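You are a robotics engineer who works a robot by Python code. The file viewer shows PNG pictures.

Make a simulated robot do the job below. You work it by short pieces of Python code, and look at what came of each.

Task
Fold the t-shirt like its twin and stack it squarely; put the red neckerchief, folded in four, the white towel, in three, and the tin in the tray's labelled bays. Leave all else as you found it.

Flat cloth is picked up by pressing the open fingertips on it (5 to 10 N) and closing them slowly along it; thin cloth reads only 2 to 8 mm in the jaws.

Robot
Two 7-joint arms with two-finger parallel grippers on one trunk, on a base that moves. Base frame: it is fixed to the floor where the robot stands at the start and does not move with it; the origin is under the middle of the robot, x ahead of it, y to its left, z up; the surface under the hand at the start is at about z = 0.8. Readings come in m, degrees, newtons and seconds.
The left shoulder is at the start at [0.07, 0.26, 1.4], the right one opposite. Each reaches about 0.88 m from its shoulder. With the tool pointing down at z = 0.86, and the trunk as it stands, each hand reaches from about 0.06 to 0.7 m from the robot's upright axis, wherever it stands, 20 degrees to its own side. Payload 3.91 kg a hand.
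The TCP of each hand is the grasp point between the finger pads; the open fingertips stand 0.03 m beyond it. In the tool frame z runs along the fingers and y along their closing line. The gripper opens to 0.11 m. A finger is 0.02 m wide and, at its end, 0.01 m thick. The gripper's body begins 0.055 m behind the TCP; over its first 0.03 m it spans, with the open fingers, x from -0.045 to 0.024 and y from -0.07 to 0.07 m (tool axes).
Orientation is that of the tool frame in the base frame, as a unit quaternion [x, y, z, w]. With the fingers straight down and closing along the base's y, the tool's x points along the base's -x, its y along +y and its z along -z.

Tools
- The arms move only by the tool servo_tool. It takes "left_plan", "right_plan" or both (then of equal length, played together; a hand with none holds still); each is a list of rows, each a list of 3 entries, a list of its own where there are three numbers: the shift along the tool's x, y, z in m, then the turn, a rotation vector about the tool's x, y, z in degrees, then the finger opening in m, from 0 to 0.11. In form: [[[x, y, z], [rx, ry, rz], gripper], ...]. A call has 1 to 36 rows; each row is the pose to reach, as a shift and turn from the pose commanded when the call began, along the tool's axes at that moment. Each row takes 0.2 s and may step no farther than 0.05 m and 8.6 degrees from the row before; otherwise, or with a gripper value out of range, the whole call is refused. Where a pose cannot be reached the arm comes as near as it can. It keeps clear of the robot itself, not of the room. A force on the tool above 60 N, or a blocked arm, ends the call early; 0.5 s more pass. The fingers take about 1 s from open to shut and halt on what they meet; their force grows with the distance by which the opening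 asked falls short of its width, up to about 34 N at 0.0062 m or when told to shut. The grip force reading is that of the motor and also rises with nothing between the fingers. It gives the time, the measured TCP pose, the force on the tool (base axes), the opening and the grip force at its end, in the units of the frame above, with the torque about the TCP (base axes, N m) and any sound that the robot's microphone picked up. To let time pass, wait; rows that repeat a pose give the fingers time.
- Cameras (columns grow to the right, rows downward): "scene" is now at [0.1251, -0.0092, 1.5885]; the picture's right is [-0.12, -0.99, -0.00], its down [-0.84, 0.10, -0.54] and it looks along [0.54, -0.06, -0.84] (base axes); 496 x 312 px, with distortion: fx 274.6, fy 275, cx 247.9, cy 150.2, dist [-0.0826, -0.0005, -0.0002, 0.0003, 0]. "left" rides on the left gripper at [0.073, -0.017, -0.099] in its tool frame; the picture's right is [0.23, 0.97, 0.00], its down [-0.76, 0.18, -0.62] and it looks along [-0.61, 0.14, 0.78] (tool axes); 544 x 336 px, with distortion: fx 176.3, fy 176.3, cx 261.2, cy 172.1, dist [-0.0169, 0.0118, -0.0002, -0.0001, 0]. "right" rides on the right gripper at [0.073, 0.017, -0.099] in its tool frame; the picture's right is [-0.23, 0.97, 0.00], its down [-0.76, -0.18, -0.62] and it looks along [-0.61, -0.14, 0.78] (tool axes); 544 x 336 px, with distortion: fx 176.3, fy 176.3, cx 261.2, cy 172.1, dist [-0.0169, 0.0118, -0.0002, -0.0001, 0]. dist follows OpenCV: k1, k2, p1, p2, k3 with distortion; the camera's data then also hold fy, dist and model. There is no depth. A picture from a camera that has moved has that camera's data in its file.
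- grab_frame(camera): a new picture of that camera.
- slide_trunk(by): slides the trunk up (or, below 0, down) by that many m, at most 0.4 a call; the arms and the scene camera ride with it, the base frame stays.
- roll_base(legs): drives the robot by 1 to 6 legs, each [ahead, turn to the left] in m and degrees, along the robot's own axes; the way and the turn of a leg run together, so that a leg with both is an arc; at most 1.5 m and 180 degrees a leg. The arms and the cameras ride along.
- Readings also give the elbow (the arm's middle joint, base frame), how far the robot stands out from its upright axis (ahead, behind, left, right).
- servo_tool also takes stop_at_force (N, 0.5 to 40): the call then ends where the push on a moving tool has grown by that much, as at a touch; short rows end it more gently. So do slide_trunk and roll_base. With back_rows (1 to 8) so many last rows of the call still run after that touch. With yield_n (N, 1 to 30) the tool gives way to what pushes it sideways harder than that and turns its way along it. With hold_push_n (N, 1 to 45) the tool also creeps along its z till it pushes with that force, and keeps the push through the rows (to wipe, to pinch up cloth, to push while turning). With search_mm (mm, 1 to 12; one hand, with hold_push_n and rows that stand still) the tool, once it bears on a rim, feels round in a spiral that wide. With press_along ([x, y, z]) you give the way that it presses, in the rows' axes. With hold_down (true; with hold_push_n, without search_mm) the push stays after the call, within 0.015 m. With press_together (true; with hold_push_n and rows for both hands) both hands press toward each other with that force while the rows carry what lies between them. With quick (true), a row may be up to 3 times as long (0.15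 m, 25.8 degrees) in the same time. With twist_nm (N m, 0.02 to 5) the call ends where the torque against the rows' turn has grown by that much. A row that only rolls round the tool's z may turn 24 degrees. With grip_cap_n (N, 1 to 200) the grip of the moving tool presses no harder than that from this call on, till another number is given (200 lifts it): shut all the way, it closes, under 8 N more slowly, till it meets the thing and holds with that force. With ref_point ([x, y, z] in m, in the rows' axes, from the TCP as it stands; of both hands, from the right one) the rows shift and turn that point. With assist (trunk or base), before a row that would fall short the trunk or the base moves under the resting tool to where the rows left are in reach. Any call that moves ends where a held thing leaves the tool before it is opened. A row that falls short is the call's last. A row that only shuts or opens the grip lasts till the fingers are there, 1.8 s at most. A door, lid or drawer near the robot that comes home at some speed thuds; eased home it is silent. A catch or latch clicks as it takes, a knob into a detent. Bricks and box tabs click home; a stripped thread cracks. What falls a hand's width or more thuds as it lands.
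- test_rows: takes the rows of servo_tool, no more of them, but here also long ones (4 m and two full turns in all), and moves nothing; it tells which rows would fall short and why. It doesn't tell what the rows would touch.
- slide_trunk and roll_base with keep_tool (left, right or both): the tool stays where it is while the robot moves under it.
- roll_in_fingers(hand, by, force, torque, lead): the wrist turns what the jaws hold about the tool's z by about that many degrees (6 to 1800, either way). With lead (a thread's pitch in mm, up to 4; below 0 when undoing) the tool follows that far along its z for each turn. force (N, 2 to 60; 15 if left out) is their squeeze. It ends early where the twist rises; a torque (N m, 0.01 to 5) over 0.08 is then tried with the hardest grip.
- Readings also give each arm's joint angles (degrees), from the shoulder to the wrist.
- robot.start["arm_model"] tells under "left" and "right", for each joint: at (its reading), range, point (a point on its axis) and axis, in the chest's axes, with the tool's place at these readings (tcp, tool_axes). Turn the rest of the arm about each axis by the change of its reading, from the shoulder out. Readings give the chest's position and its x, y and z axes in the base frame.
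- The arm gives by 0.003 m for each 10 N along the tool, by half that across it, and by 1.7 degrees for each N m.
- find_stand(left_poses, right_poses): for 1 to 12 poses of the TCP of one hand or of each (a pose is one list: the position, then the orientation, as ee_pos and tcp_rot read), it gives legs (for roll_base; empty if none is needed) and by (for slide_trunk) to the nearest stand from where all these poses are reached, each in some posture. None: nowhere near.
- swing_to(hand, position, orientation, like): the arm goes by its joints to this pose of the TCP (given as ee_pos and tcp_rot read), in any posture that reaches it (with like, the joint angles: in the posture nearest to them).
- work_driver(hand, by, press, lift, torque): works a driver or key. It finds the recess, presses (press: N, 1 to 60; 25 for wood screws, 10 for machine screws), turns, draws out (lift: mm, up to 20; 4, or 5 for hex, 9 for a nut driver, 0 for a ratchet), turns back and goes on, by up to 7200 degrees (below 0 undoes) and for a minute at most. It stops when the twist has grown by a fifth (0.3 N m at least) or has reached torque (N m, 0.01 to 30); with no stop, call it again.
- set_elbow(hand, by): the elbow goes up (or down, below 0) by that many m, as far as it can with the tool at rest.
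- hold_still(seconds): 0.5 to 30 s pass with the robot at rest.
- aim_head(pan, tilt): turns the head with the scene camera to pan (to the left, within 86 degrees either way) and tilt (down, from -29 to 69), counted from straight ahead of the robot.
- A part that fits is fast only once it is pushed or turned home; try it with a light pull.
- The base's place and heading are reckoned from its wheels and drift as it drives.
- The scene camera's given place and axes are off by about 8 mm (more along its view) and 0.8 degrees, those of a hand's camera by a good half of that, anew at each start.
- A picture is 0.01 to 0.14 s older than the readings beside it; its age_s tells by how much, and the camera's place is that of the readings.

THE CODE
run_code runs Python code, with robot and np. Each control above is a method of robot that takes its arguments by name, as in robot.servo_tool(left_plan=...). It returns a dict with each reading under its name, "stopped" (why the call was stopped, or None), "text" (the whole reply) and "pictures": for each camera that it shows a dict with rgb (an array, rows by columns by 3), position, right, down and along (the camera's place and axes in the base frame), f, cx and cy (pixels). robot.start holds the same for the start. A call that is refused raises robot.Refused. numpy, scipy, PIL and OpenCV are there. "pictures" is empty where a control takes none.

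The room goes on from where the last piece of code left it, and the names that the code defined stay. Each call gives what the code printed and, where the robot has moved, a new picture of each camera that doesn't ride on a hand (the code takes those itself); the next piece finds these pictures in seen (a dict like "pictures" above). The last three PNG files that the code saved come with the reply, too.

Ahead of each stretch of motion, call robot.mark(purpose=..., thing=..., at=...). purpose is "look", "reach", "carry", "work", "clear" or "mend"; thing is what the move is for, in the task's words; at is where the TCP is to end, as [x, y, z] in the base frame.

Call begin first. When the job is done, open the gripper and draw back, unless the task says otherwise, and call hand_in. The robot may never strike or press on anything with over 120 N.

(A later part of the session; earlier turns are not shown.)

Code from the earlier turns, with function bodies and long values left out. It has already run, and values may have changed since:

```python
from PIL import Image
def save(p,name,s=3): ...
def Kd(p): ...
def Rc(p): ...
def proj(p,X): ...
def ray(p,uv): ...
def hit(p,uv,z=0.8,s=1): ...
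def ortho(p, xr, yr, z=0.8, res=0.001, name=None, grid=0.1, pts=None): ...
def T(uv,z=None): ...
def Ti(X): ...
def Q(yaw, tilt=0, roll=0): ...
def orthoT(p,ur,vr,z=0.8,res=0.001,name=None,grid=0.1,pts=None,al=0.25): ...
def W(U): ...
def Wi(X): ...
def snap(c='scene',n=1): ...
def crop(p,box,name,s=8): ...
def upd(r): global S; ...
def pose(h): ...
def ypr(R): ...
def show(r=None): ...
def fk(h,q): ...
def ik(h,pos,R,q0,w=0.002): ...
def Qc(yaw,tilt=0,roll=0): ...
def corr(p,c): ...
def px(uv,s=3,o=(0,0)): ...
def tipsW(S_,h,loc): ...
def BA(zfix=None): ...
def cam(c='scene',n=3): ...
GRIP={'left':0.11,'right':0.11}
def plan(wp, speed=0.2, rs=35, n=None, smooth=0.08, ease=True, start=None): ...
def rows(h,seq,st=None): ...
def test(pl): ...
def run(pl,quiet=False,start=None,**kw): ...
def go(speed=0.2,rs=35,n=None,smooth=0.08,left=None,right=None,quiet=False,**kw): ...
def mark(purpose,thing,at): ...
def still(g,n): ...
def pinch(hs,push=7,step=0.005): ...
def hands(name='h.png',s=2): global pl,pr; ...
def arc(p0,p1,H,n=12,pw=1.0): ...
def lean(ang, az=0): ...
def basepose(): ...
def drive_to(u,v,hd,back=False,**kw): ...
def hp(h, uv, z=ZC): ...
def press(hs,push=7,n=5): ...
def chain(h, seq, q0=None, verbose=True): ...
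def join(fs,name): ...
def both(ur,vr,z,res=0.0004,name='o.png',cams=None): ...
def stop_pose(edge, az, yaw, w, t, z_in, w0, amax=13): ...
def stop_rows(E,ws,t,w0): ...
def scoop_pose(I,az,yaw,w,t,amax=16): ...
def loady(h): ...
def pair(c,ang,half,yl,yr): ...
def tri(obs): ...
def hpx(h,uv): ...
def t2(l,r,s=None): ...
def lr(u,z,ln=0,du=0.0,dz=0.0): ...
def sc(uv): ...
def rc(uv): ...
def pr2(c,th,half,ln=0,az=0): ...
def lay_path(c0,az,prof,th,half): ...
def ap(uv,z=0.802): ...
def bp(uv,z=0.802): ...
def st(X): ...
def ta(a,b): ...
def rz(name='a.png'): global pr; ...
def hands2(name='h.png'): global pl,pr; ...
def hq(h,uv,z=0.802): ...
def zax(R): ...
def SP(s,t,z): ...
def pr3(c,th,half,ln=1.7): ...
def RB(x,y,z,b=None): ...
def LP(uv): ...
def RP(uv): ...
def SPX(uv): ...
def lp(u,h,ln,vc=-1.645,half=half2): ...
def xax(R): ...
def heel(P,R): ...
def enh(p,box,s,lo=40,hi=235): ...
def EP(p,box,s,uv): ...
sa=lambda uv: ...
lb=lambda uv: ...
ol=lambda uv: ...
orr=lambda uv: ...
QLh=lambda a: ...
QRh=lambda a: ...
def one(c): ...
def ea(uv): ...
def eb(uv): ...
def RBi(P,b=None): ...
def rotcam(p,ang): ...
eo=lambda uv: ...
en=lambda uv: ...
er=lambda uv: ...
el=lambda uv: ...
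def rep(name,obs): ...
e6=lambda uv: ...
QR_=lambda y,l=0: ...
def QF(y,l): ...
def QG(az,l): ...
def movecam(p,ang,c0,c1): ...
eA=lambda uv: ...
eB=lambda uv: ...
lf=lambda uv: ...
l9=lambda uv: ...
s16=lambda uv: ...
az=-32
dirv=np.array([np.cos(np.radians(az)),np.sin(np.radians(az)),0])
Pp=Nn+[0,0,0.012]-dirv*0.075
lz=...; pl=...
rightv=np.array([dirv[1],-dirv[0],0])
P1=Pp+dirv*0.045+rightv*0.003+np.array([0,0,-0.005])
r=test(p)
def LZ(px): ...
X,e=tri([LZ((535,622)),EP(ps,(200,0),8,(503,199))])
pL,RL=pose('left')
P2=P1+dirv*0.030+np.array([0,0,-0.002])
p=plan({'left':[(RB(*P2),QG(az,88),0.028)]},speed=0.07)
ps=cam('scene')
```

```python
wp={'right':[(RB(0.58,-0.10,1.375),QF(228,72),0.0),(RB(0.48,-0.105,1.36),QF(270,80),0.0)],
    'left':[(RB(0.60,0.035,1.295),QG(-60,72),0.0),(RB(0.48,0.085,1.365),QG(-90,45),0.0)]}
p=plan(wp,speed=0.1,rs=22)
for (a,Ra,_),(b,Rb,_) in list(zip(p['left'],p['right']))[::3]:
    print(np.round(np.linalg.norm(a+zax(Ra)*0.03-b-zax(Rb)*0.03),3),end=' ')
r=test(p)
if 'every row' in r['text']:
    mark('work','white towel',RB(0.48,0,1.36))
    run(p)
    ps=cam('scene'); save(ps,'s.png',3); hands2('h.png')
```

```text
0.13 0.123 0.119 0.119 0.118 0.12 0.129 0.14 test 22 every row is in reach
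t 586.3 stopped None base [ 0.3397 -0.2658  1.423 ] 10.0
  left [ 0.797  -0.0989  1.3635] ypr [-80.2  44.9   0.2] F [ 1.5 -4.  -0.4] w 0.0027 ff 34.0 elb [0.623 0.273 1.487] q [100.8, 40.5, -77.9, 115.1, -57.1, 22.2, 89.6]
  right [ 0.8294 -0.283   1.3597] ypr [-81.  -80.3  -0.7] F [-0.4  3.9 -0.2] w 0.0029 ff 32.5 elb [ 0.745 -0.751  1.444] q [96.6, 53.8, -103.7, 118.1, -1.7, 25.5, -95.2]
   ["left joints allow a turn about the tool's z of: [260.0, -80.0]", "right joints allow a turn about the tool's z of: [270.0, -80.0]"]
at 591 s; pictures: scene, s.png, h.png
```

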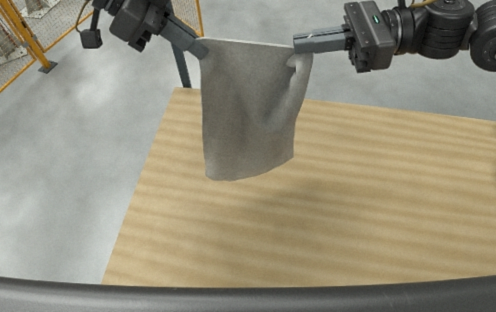

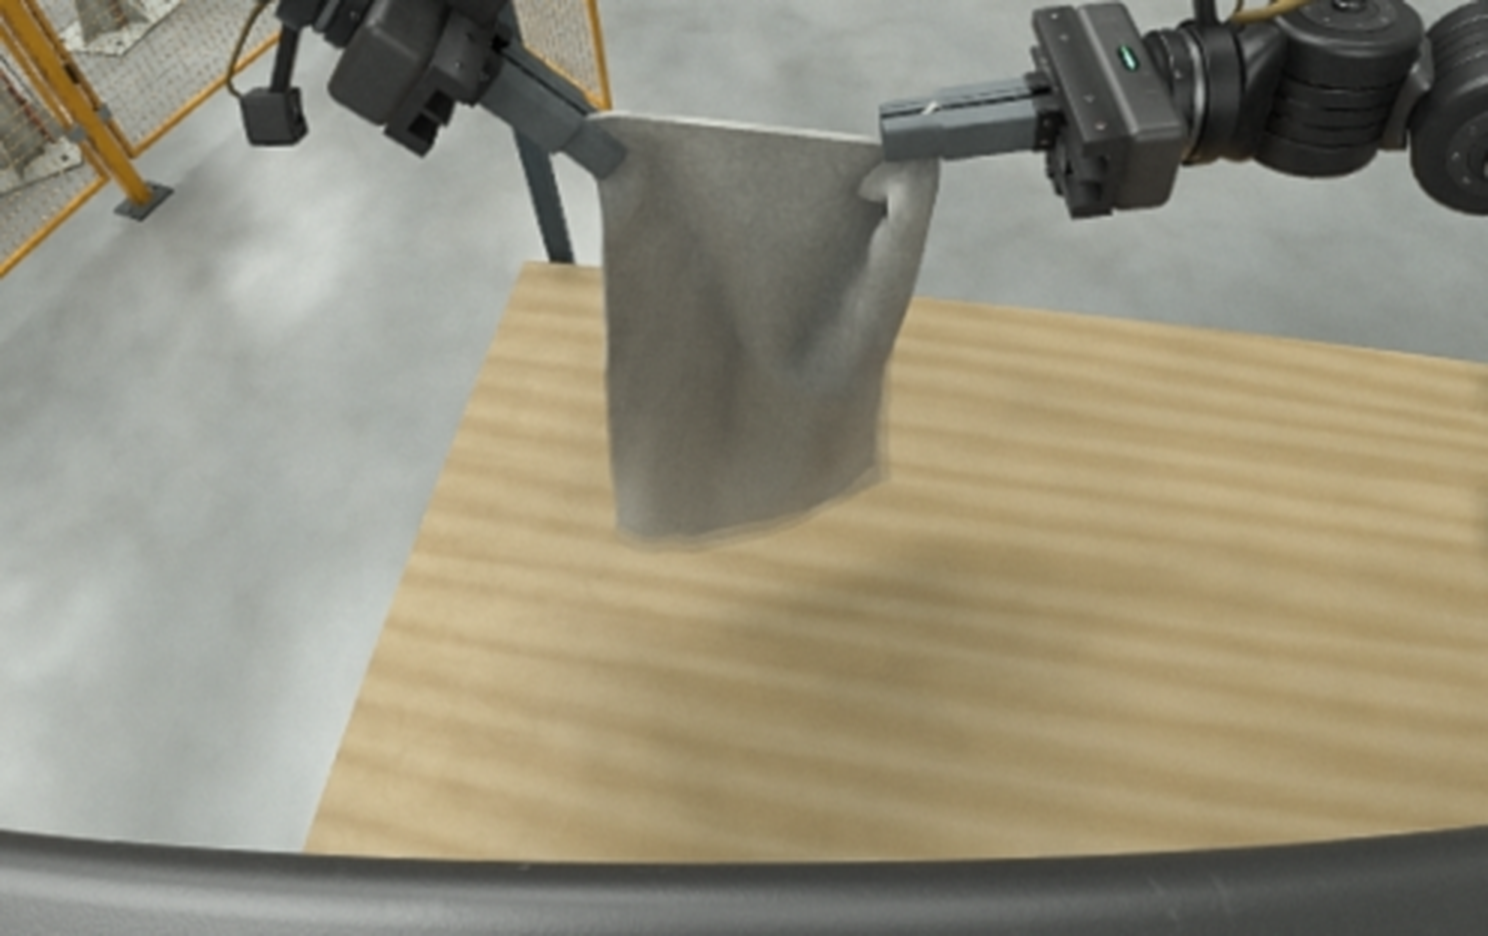

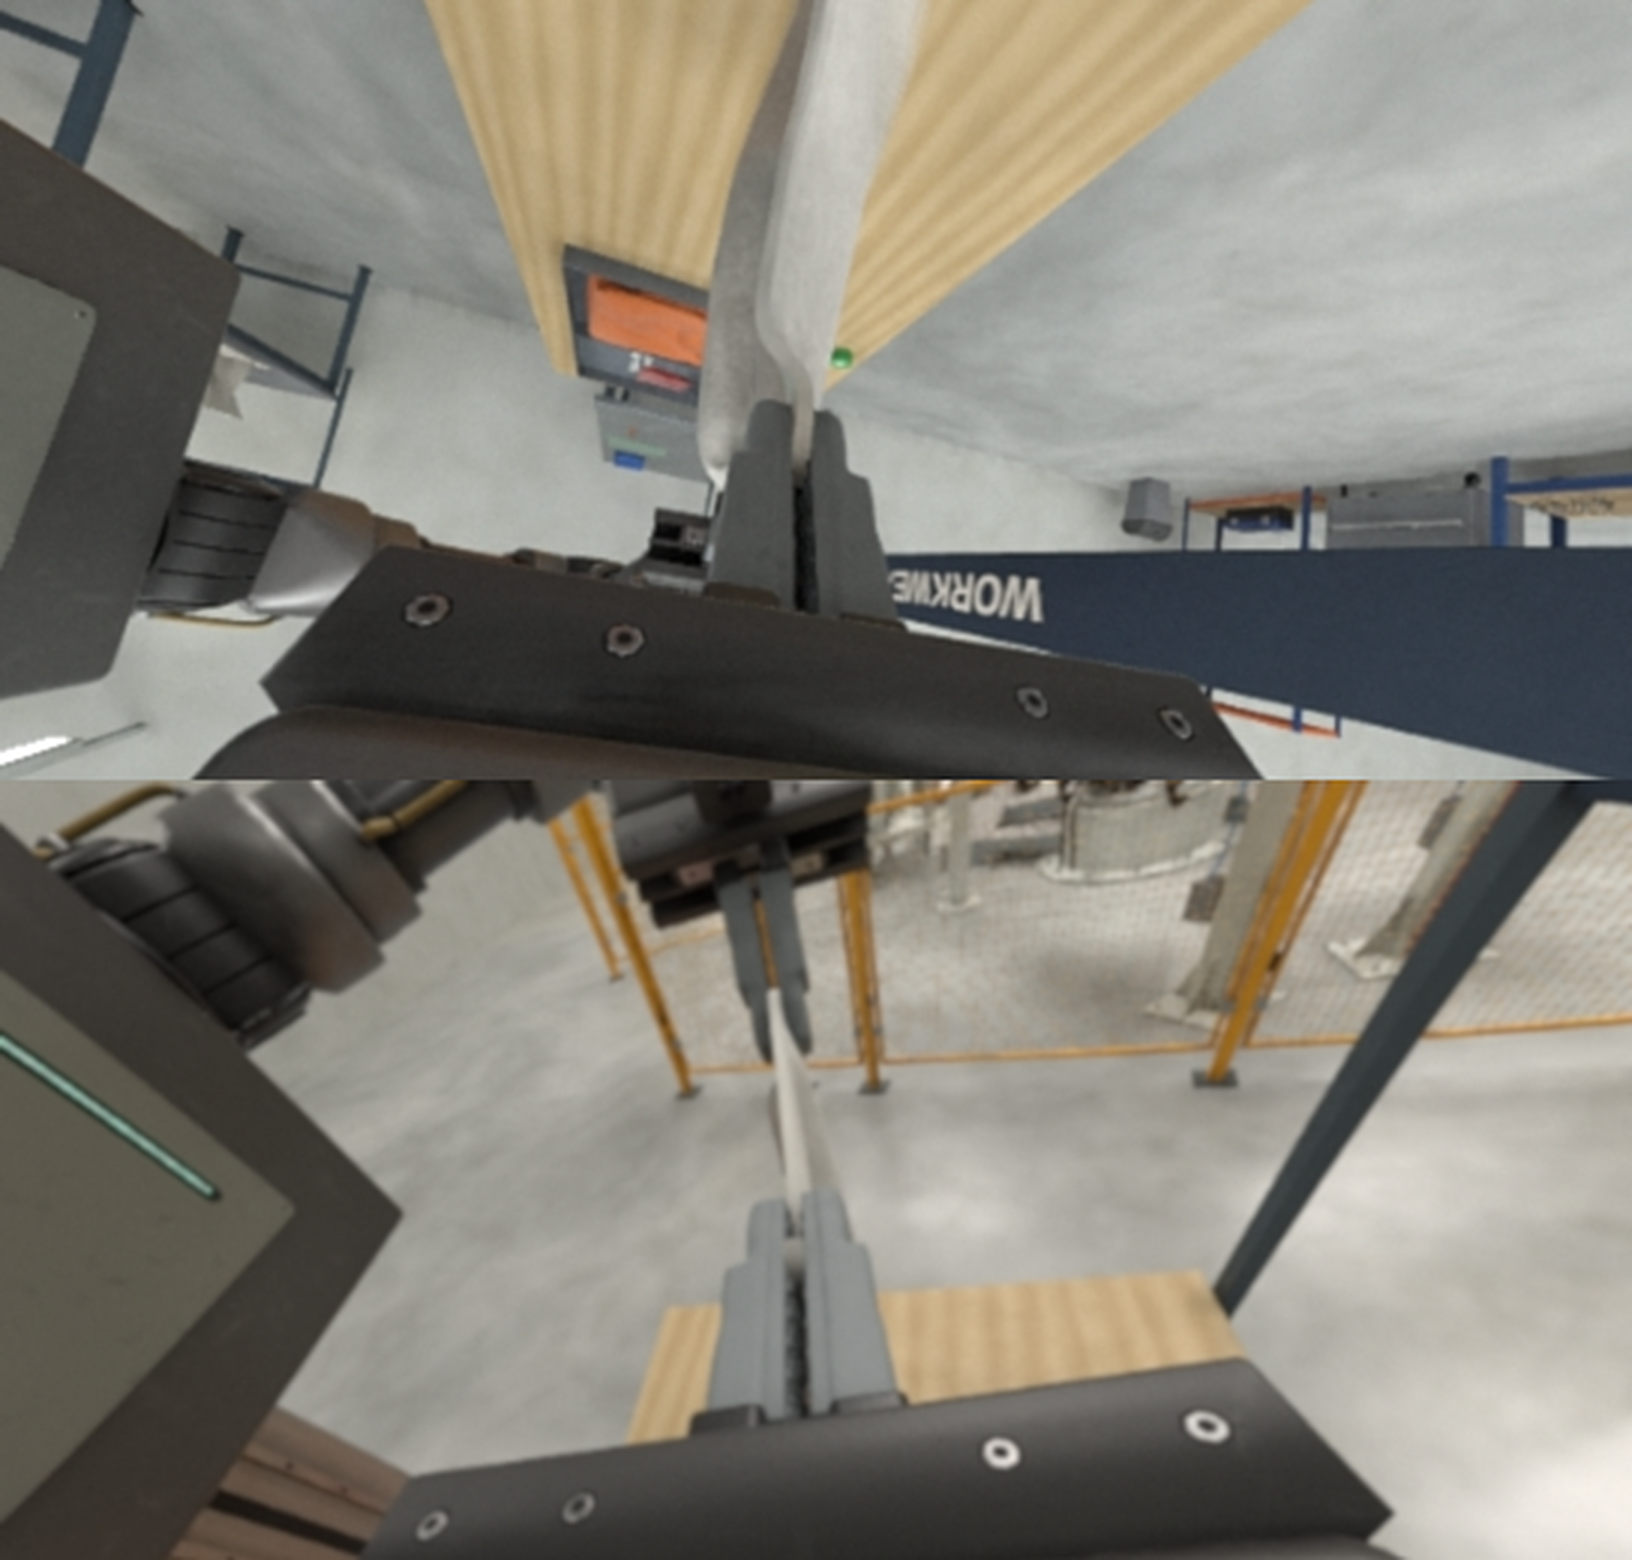

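```python
ps=cam('scene',6)
enh(ps,(260,15,350,105),12,50,200).save('s.png')
enh(ps,(180,15,340,200),6,50,200).save('c.png')
def onplane(p,px,xr):
    # hit the vertical plane robot x = xr
    d=ray(p,np.atleast_2d(np.array(px,float)))
    out=[]
    for v in d:
        a=RBi(Wi(p['position']))[0]; a0=Wi(p['position']); b0=Wi(p['position']+v*10)
        b=RBi(b0)[0]; t=(xr-a[0])/(b[0]-a[0]); out.append(a+(b-a)*t)
    return np.array(out).round(3)
for nm,px in dict(N=(590,115),tipR=(882,145),bump=(863,190),Rtop=(938,160),BL=(620,535),BR=(885,470),Rmid=(885,365)).items():
    print(nm,onplane(ps,(np.array(px)+.5)/3-.5,0.48))
```

```text
N [[0.48  0.074 1.366]]
tipR [[ 0.48  -0.073  1.346]]
bump [[ 0.48  -0.067  1.317]]
Rtop [[ 0.48  -0.104  1.337]]
BL [[0.48  0.122 0.902]]
BR [[ 0.48  -0.118  1.02 ]]
Rmid [[ 0.48  -0.099  1.163]]
at 591 s; pictures: s.png, c.png
```

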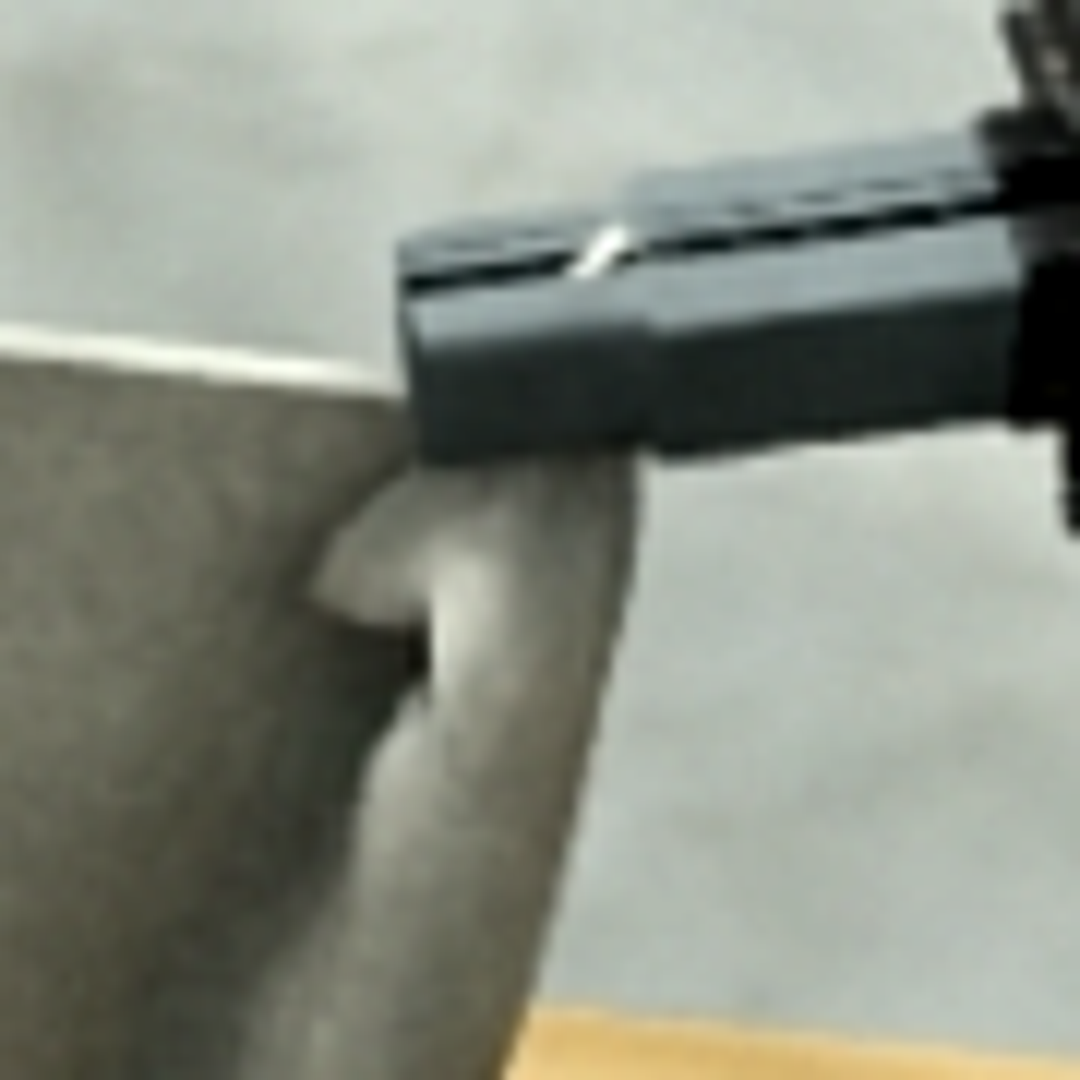

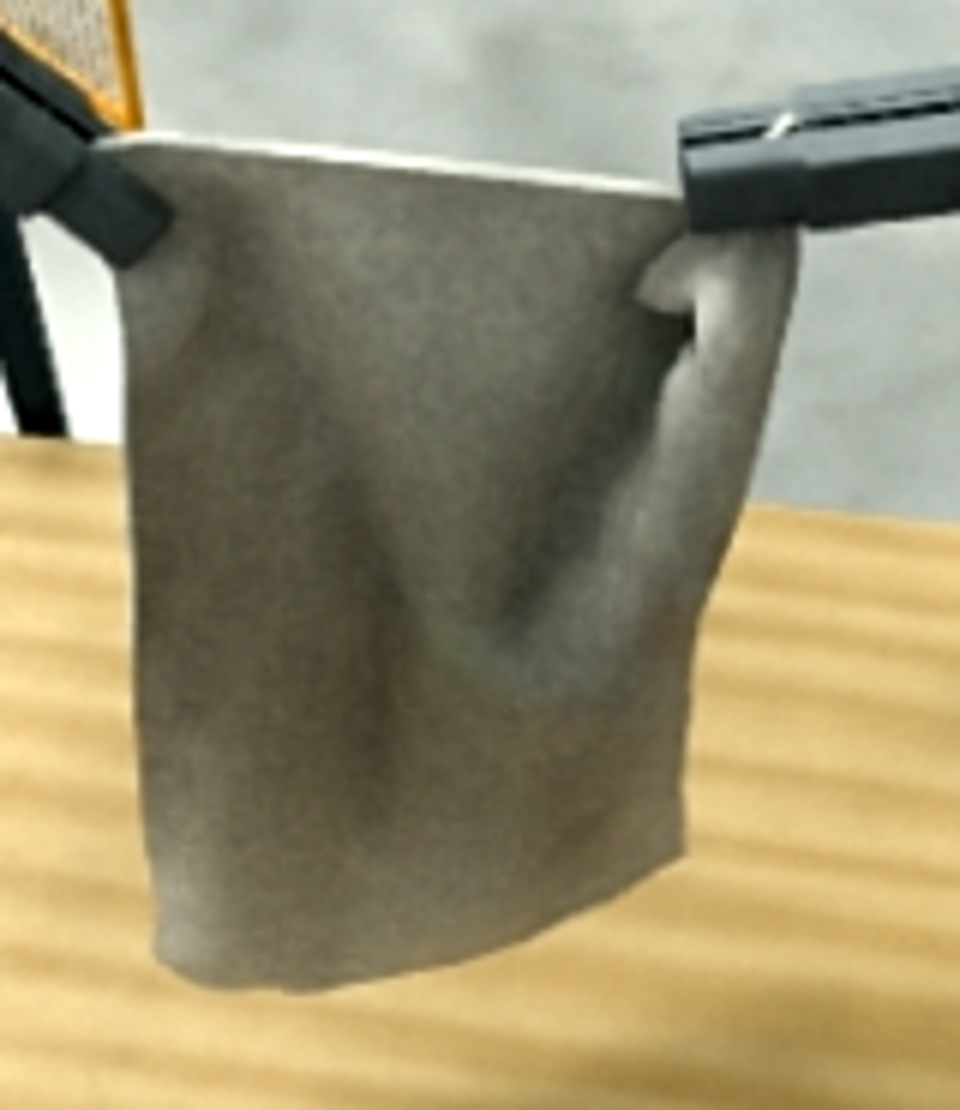

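```python
Nr=np.array([0.48,0.074,1.366]); RR=QF(270,80)
def arcp(a,r): return Nr+np.array([0,-r*np.cos(np.radians(a)),-r*np.sin(np.radians(a))])+np.array([0,-0.0295,0.005])
wp={'right':[(RB(*arcp(20,0.135)),RR,0.0),(RB(*arcp(45,0.128)),RR,0.0)]}
p=plan(wp,speed=0.12)
e=arcp(45,0.128)
p['right']+=[(RB(*e),RR,g) for g in (0.015,0.035)]
st={'right':(RB(*e),RR)}
GR=GRIP['right']; GRIP['right']=0.035
p2=plan({'right':[(RB(e[0],e[1]-0.15,e[2]-0.03),RR,0.035)]},speed=0.15,start=st); GRIP['right']=GR
p['right']+=p2['right']
r=test(p)
if 'every row' in r['text']:
    mark('mend','white towel',RB(e[0],e[1]-0.15,e[2]-0.03))
    run(p)
    upd(robot.hold_still(2))
    ps=cam('scene',2); save(ps,'s.png',3)
    pl=cam('left',2);pr=cam('right',2)
    Image.fromarray(np.concatenate([pl['rgb'][:260],pr['rgb'][:260]],0)).resize((544*3,520*3),Image.LANCZOS).save('h.png')
```

```text
test 17 every row is in reach
t 595.2 stopped None base [ 0.3397 -0.2655  1.423 ] 10.0
  left [ 0.7972 -0.0975  1.364 ] ypr [-80.1  45.    0.2] F [ 0.6 -0.3 -0.2] w 0.0027 ff 34.2 elb [0.622 0.274 1.487] q [100.7, 40.7, -77.8, 115.1, -57.1, 22.2, 89.6]
  right [ 0.8478 -0.3771  1.251 ] ypr [-80.7 -79.9  -0.7] F [ 0.4  0.4 -0.2] w 0.0351 ff 0.0 elb [ 0.708 -0.791  1.404] q [87.7, 61.9, -111.7, 109.3, 0.7, 40.8, -110.7]
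   ["right joints allow a turn about the tool's z of: [290.0, -60.0]"]
Traceback (most recent call last):
  File "code153", line 15, in <module>
    upd(robot.hold_still(2))
        ~~~~~~~~~~~~~~~~^^^
TypeError: Robot.__getattr__.<locals>.call() takes 0 positional arguments but 1 was given
at 595 s; pictures: scene
```

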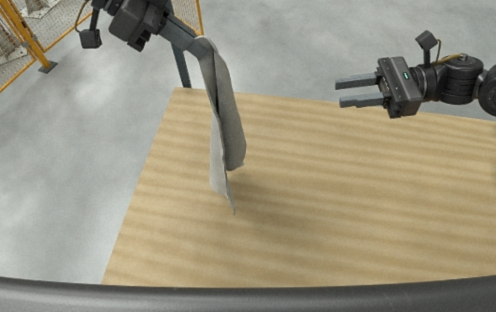

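```python
upd(robot.hold_still(seconds=2))
ps=cam('scene',2); enh(ps,(170,20,330,230),5,40,220).save('s.png')
pl=cam('left',2);pr=cam('right',2)
Image.fromarray(np.concatenate([pl['rgb'][:260],pr['rgb'][:260]],0)).resize((544*3,520*3),Image.LANCZOS).save('h.png')
```

```text
at 605 s; pictures: scene, s.png, h.png
```

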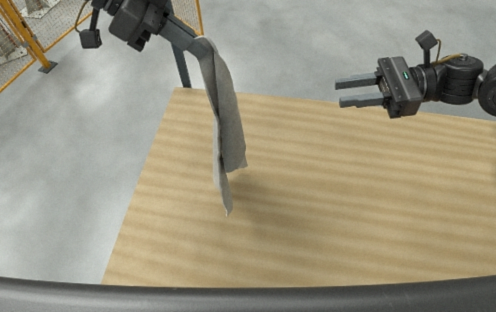

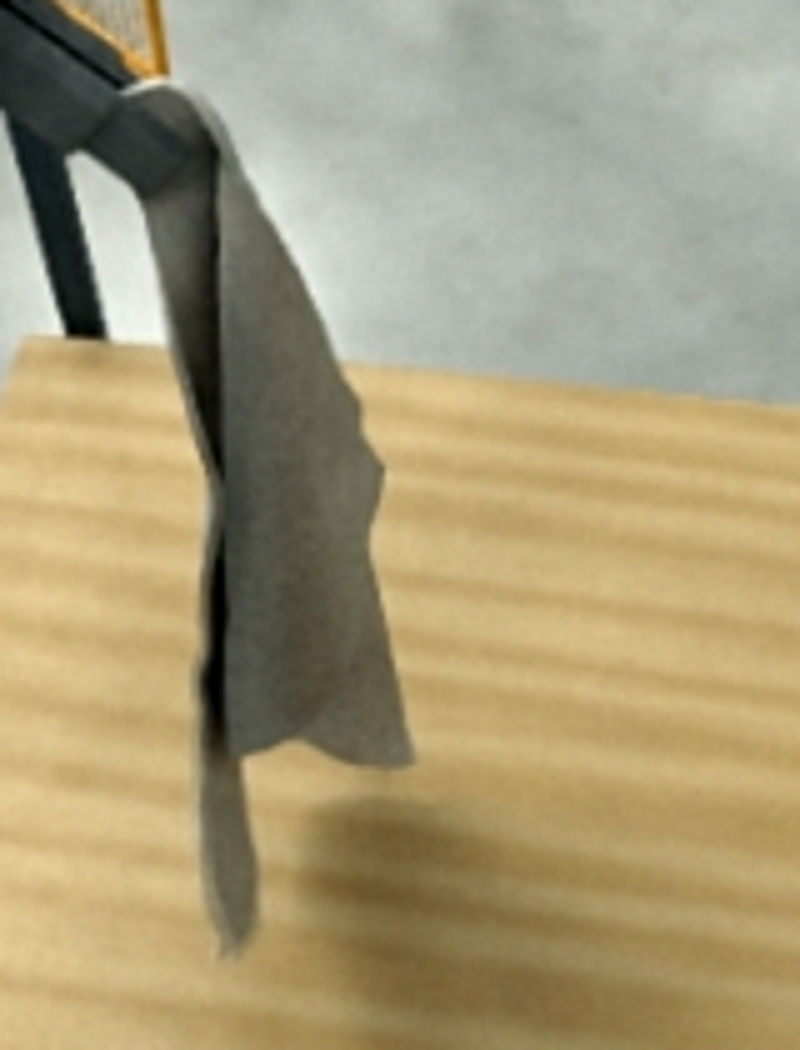

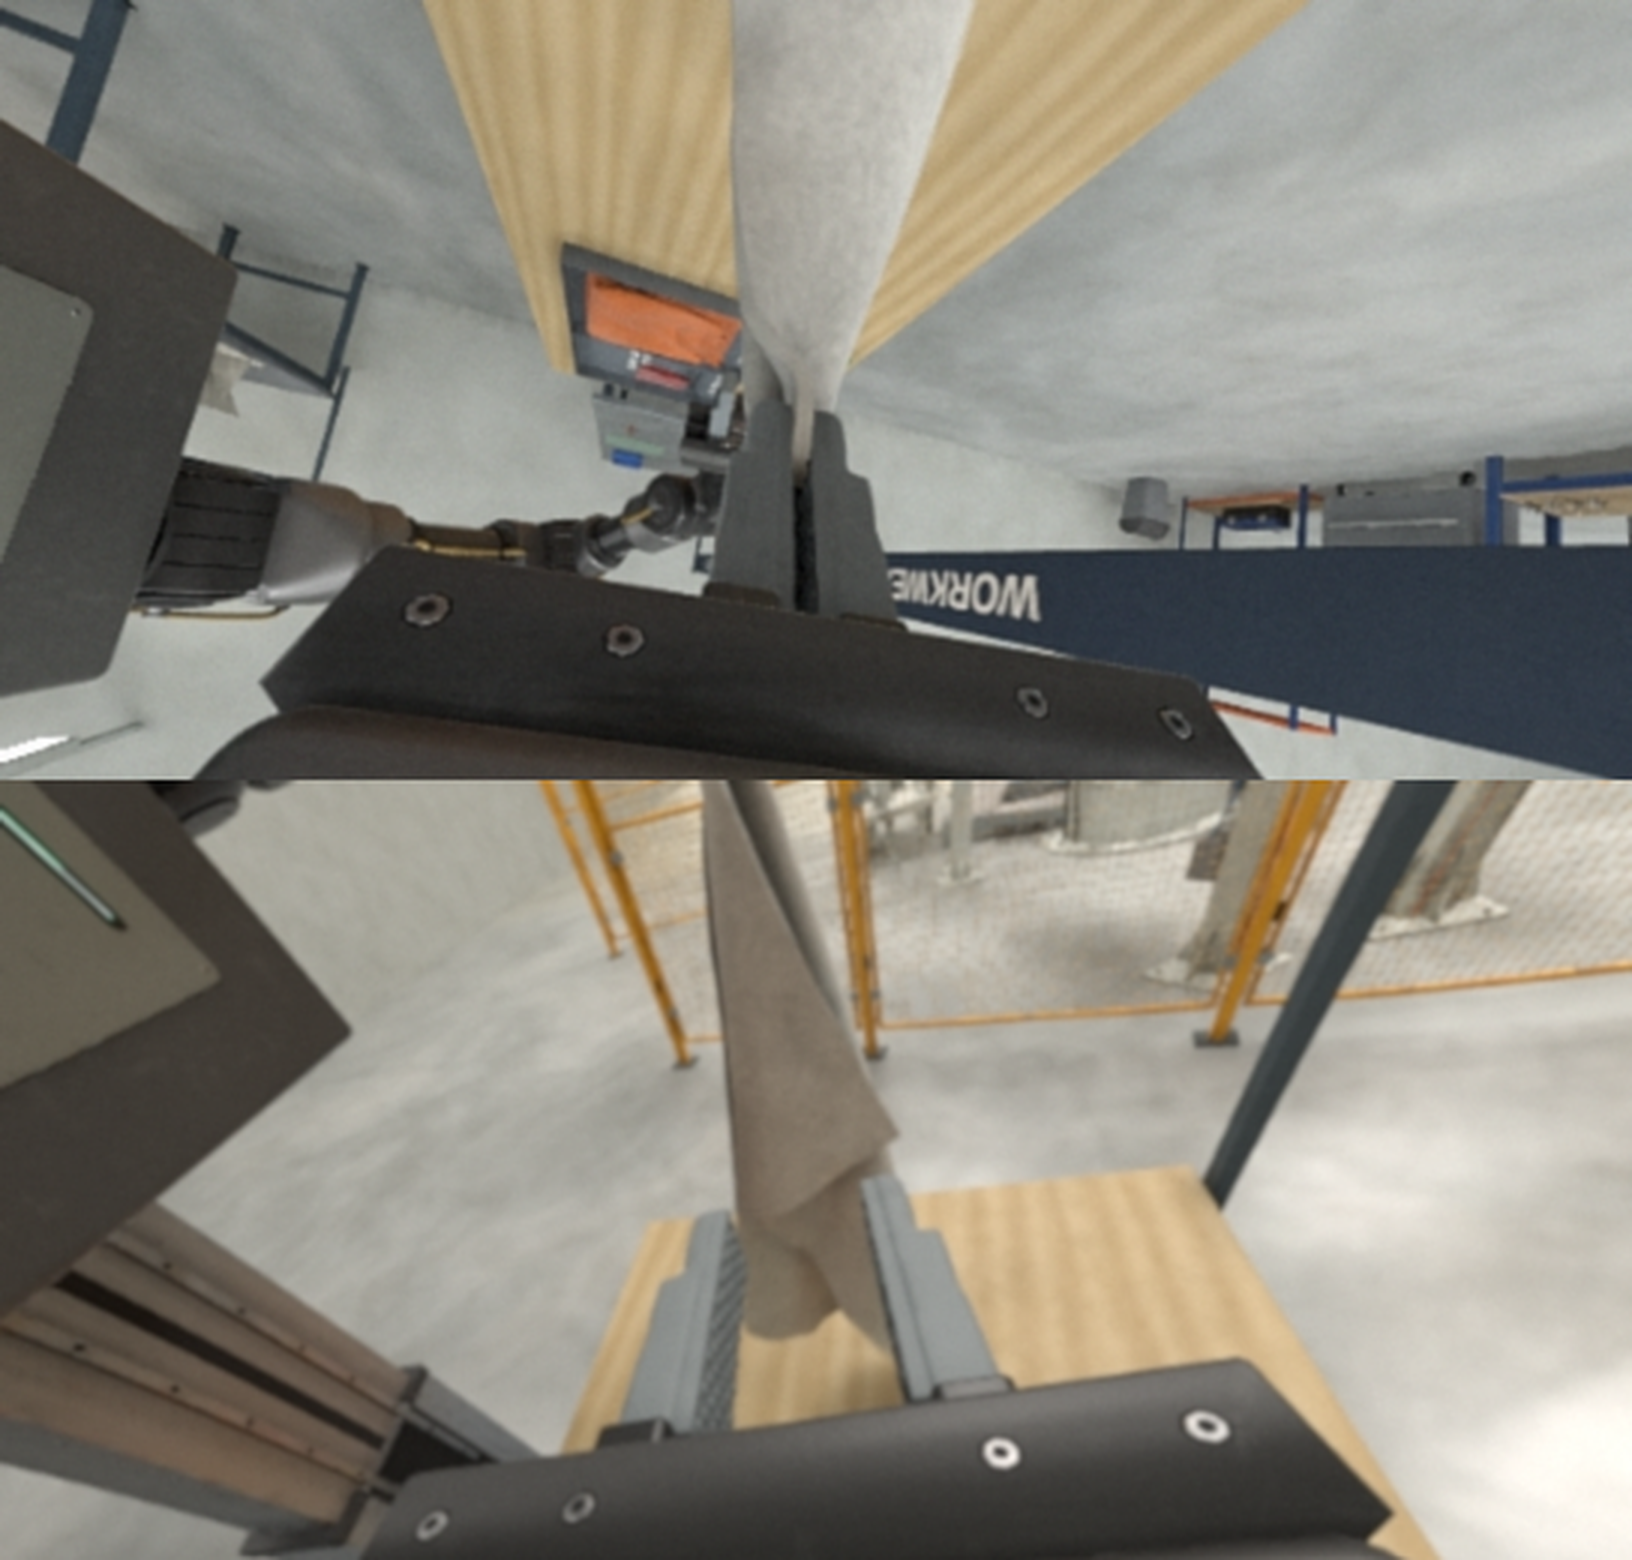

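```python
pr=cam('right',4); ps=cam('scene',4)
enh(pr,(200,0,340,200),6,40,220).save('c.png'); enh(ps,(190,25,270,185),7,40,200).save('s.png')
def T3(obs):
    X,e=tri(obs); return RBi(X)[0],e
print(T3([RP((897,1135)),EP(ps,(170,20),5,(384,468))]))
```

```text
(array([0.528, 0.005, 1.147]), [0.0093, 0.0093])
at 605 s; pictures: c.png, s.png
```

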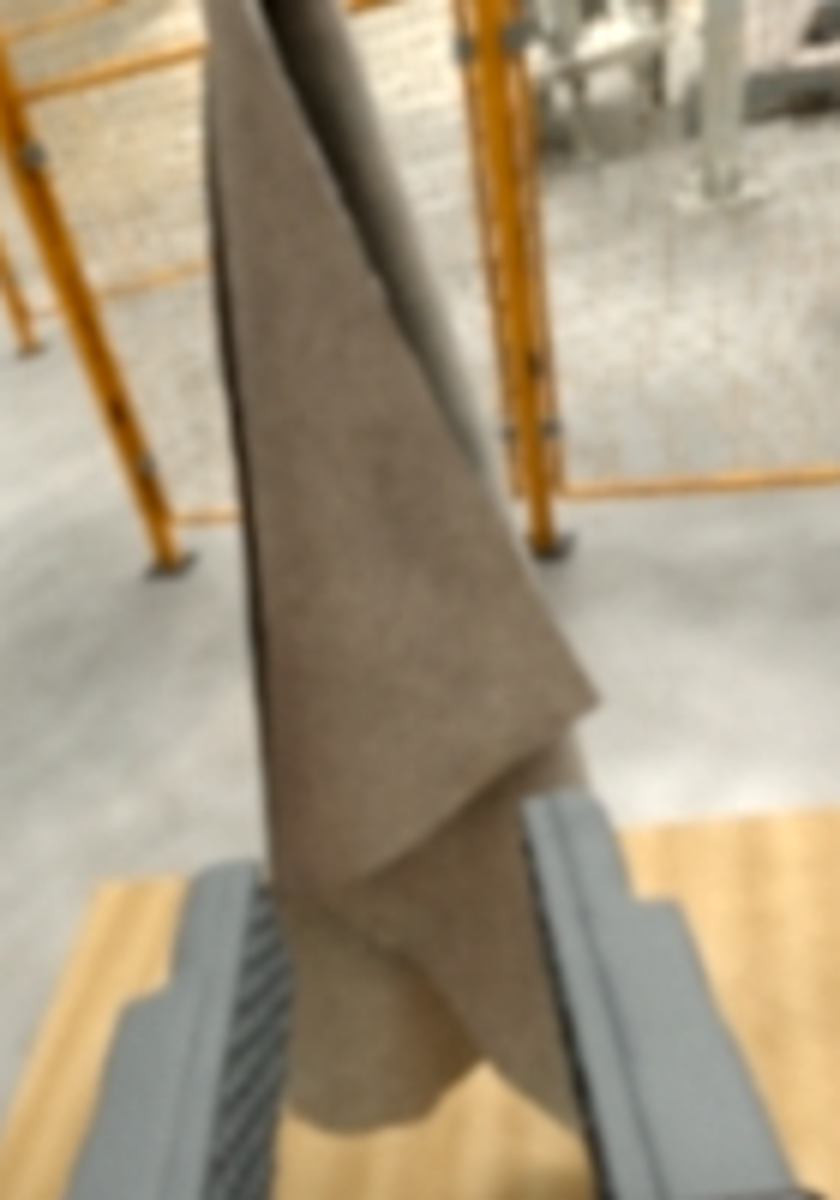

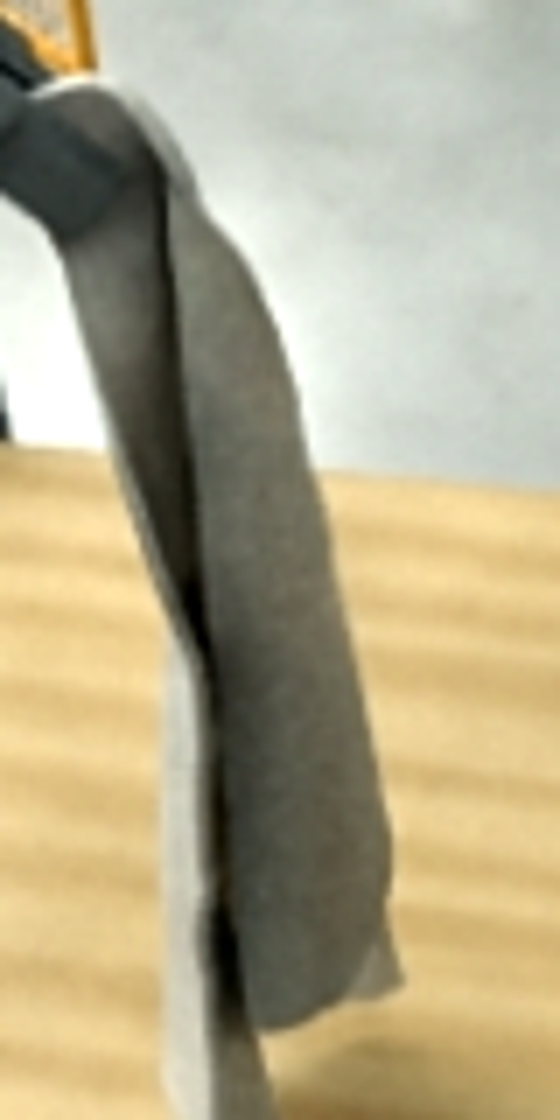

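```python
import time
a=cam('right',1); time.sleep(1.0); b=cam('right',1)
print(np.abs(a['rgb'].astype(int)-b['rgb'].astype(int))[0:200,220:320].mean())
pr=cam('right',3); ps=cam('scene',3); pl=cam('left',3)
enh(pr,(200,0,340,200),6,40,220).save('c.png'); enh(ps,(170,20,330,230),5,40,220).save('s.png')
Image.fromarray(pl['rgb'][::-1,::-1]).resize((544*2,336*2),Image.LANCZOS).save('h.png')
```

```text
3.3900166666666665
at 605 s; pictures: c.png, s.png, h.png
```

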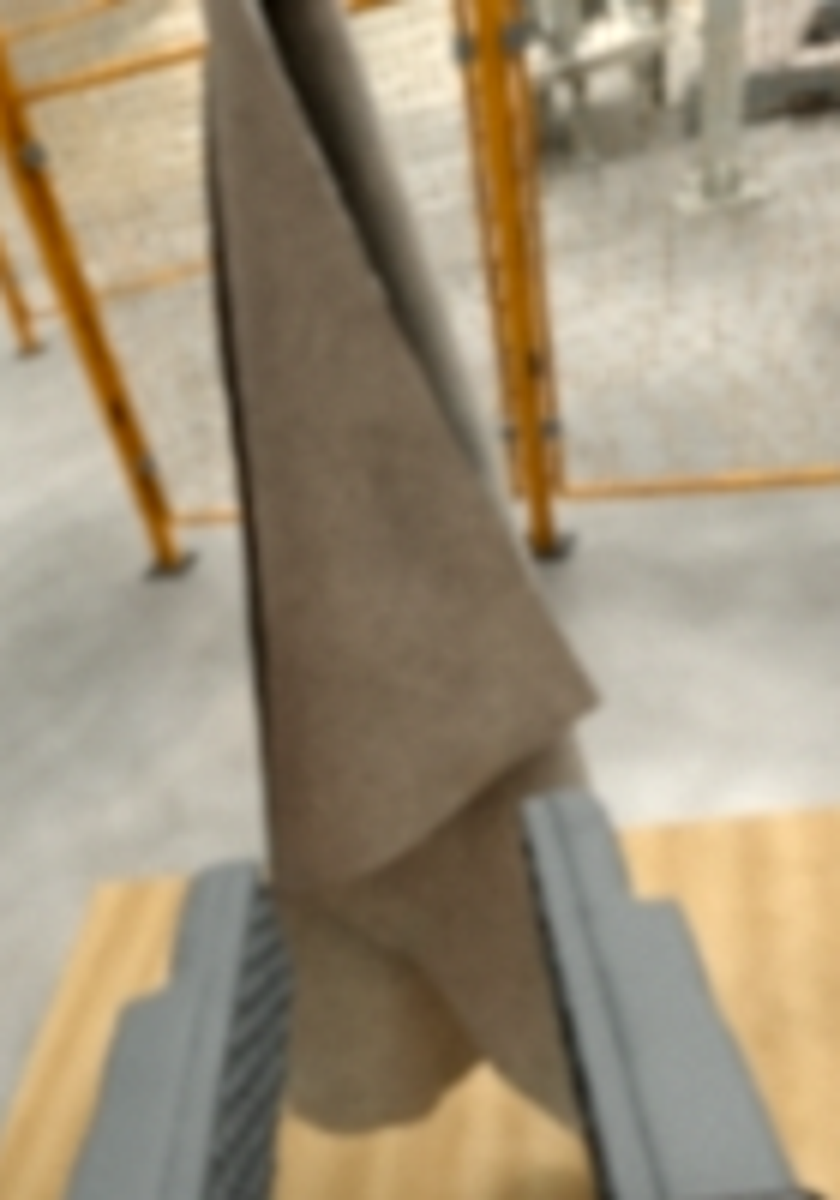

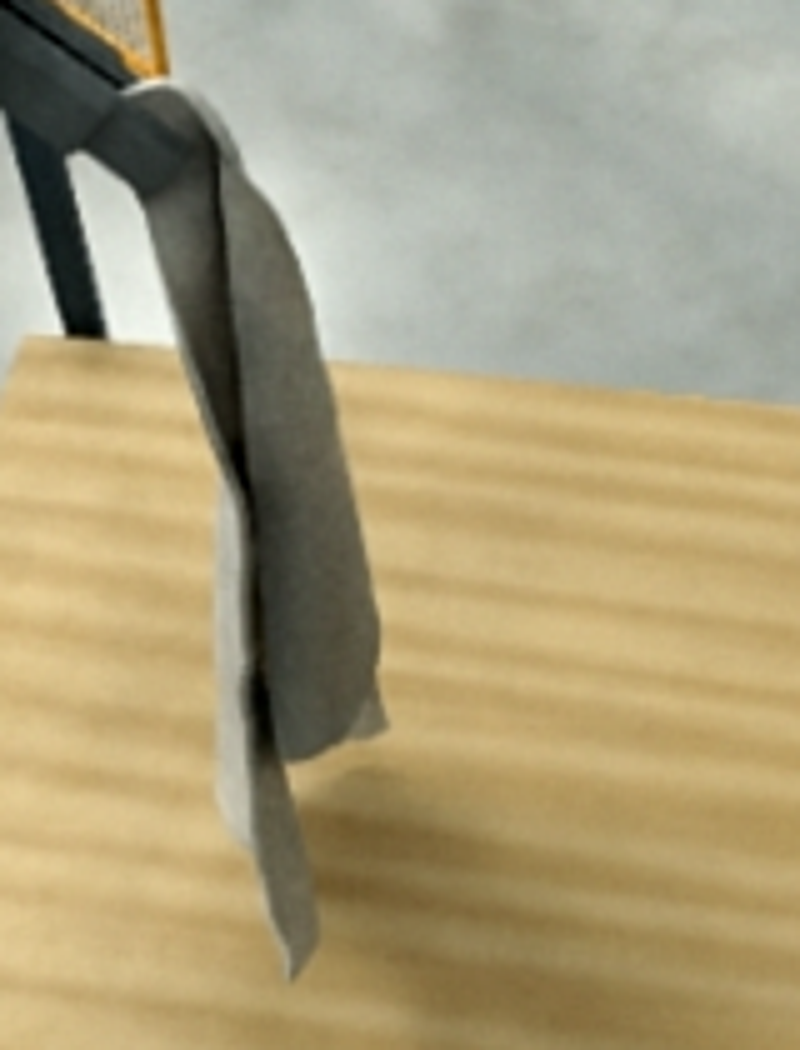

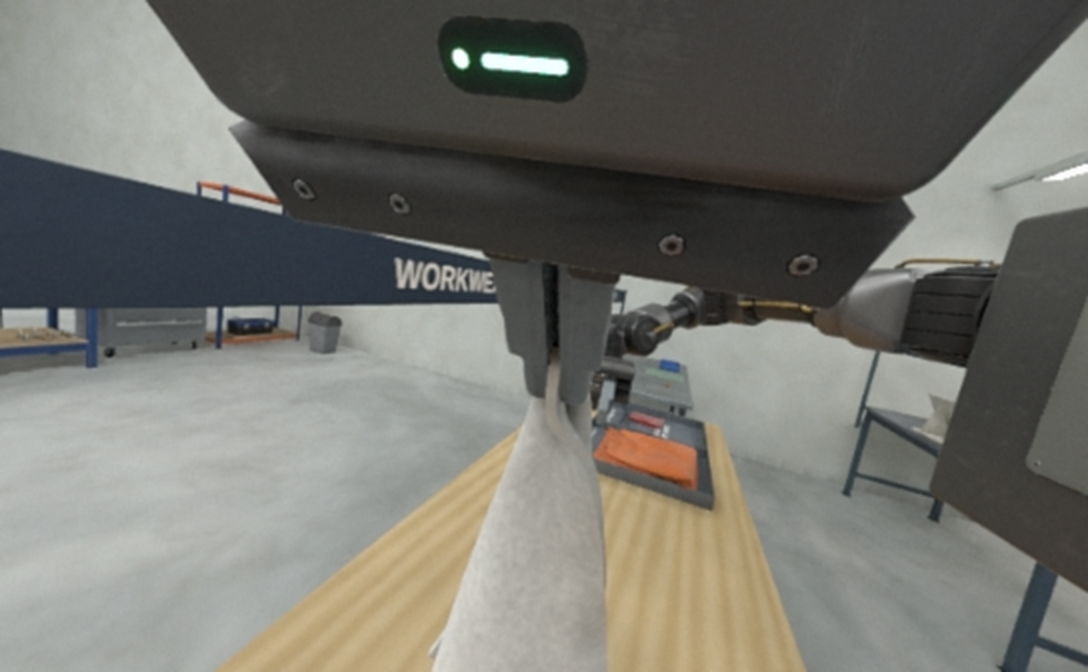

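```python
def LF(px,s=2):
    x=(px[0]+0.5)/s-0.5; y=(px[1]+0.5)/s-0.5
    return (pl,np.array([[543-x,335-y]]))
print(T3([EP(pr,(200,0),6,(603,700)),LF((429,652))]))
im=np.clip((pl['rgb'][::-1,::-1][256:336,180:320].astype(float)-60)/170,0,1)*255; Image.fromarray(im.astype(np.uint8)).resize((140*8,80*8),Image.BICUBIC).save('h.png')
# candidates along the right camera's ray, projected in the scene picture
p_,uv=EP(pr,(200,0),6,(603,700)); d=ray(p_,uv)[0]
for t in (0.30,0.34,0.38,0.40,0.42,0.44):
    X=p_['position']+d*t; q=proj(ps,X)[0]; ql=proj(pl,X)[0]
    print(t,RBi(Wi(X))[0],'scene crop',((q-[170,20]+0.5)*5).round(),'left flipped',((np.array([543,335])-ql+.5)*2).round(), 'from N %.3f'%np.linalg.norm(RBi(Wi(X))[0]-Nr))
```

```text
(array([0.538, 0.026, 1.143]), [0.0016, 0.0016])
0.3 [ 0.532 -0.03   1.18 ] scene crop [458. 389.] left flipped [480. 539.] from N 0.219
0.34 [0.537 0.004 1.158] scene crop [381. 416.] left flipped [450. 599.] from N 0.227
0.38 [0.541 0.037 1.137] scene crop [309. 441.] left flipped [411. 678.] from N 0.240
0.4 [0.544 0.054 1.126] scene crop [275. 453.] left flipped [386. 728.] from N 0.249
0.42 [0.546 0.07  1.115] scene crop [242. 465.] left flipped [356. 789.] from N 0.260
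0.44 [0.549 0.087 1.104] scene crop [210. 476.] left flipped [318. 868.] from N 0.271
at 605 s; pictures: h.png
```

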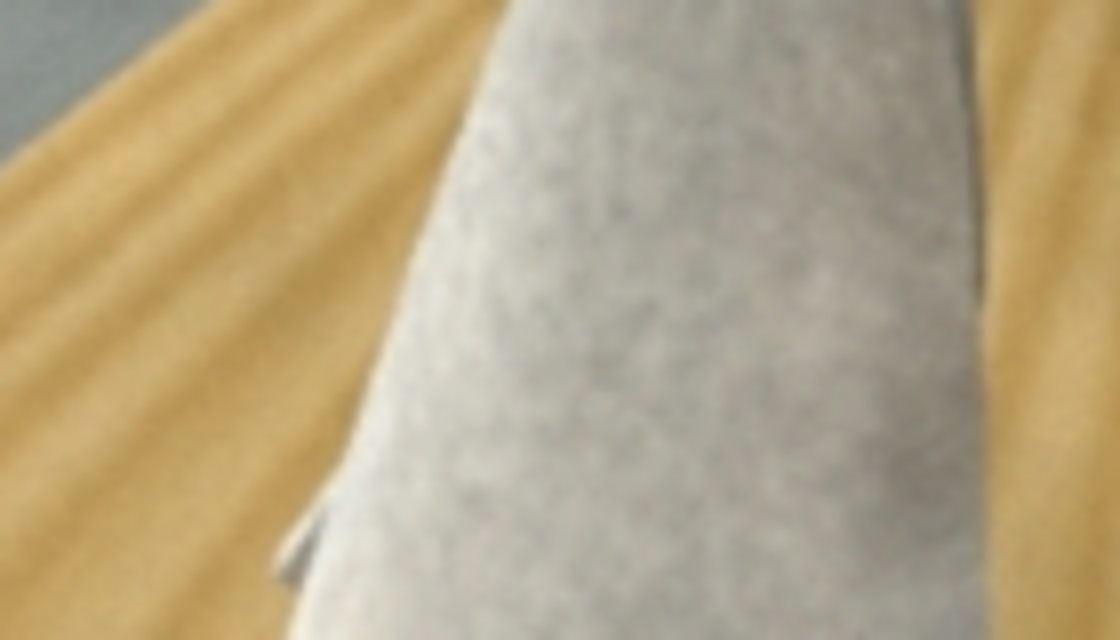

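```python
T2=np.array([0.538,0.026,1.143]); L0=RBi(pose('left')[0])[0]; print(L0)
def rz_(v,a): c,s=np.cos(np.radians(a)),np.sin(np.radians(a)); return np.array([c*v[0]-s*v[1],s*v[0]+c*v[1],v[2]])
def cand(azL,Lp,doit=False):
    dy=azL+90; t2=np.array(Lp)+rz_(T2-L0,dy); fa=5+dy+180
    dv=np.array([np.cos(np.radians(fa)),np.sin(np.radians(fa)),0])
    pre=t2-dv*0.085+[0,0,0.008]
    p=plan({'left':[(RB(*Lp),QG(azL,45),0.0)],'right':[(RB(*pre),QF(fa+180,88),0.028)]},speed=0.12,rs=18)
    print(azL,Lp,'t2',t2.round(3),'fa',fa,'pre',pre.round(3)); r=test(p)
    p2={'left':p['left'][-1:]*2,'right':[p['right'][-1],(RB(*(t2+[0,0,0.008])),QF(fa+180,88),0.028)]}
    test({h:p[h]+p2[h] for h in p})
    return p
for azL,Lp in [(-150,(0.42,0.10,1.364)),(-165,(0.42,0.12,1.364)),(-180,(0.40,0.12,1.364)),(-165,(0.46,0.10,1.364))]:
    cand(azL,Lp)
```

```text
[0.48  0.086 1.364]
-150 (0.42, 0.1, 1.364) t2 [0.397 0.02  1.143] fa 125 pre [ 0.446 -0.05   1.151]
test 19 every row is in reach
test 21 every row is in reach
-165 (0.42, 0.12, 1.364) t2 [0.377 0.048 1.143] fa 110 pre [ 0.406 -0.031  1.151]
test 23 every row is in reach
test 25 every row is in reach
-180 (0.4, 0.12, 1.364) t2 [0.34  0.062 1.143] fa 95 pre [ 0.347 -0.023  1.151]
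test 28 every row is in reach
test 30 every row is in reach
-165 (0.46, 0.1, 1.364) t2 [0.417 0.028 1.143] fa 110 pre [ 0.446 -0.051  1.151]
test 23 every row is in reach
test 25 every row is in reach
at 605 s; pictures: scene
```

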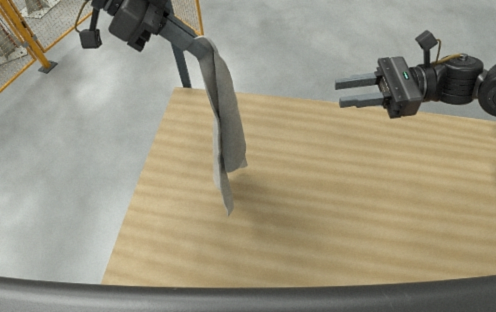

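```python
azL=-165; Lp=(0.44,0.10,1.364); dy=azL+90; t2=np.array(Lp)+rz_(T2-L0,dy); fa=110
dv=np.array([np.cos(np.radians(fa)),np.sin(np.radians(fa)),0]); pre=t2-dv*0.10+[0,0,0.008]
p=plan({'left':[(RB(*Lp),QG(azL,45),0.0)],'right':[(RB(*pre),QF(fa+180,88),0.028)]},speed=0.12,rs=16)
r=test(p)
if 'every row' in r['text']:
    mark('reach','white towel',RB(*pre))
    run(p)
print(t2,pre)
```

```text
test 26 every row is in reach
t 610.5 stopped None base [ 0.3399 -0.2659  1.4242] 10.0
  left [ 0.7564 -0.0912  1.3646] ypr [-155.3   44.9   -0.1] F [ 0.7 -0.1 -0.3] w 0.0027 ff 34.0 elb [0.673 0.094 1.625] q [124.8, 9.5, -124.5, 86.2, -68.0, 80.8, -4.1]
  right [ 0.7758 -0.2558  1.1503] ypr [-55.7 -87.7   4.4] F [ 0.2  0.5 -0.2] w 0.029 ff 0.2 elb [ 0.781 -0.669  1.32 ] q [72.9, 38.5, -114.0, 97.4, 7.9, 48.9, -120.5]
   ["left joints allow a turn about the tool's z of: [210.0, -180.0]", "right joints allow a turn about the tool's z of: [320.0, -70.0]"]
[0.3971 0.0284 1.143 ] [ 0.4313 -0.0655  1.151 ]
at 611 s; pictures: scene
```

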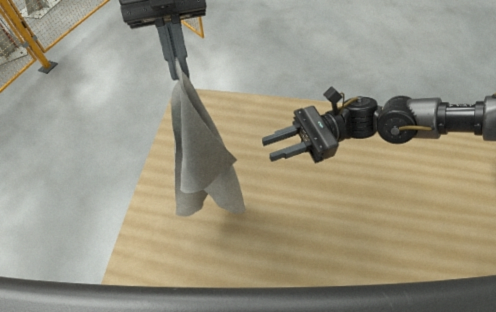

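```python
def look3():
    global pr,ps,pl
    pr=cam('right',3); ps=cam('scene',3); pl=cam('left',3)
    enh(pr,(170,20,370,220),6,40,220).save('c.png'); enh(ps,(170,40,350,260),5,40,220).save('s.png')
look3()
```

```text
at 612 s; pictures: c.png, s.png
```

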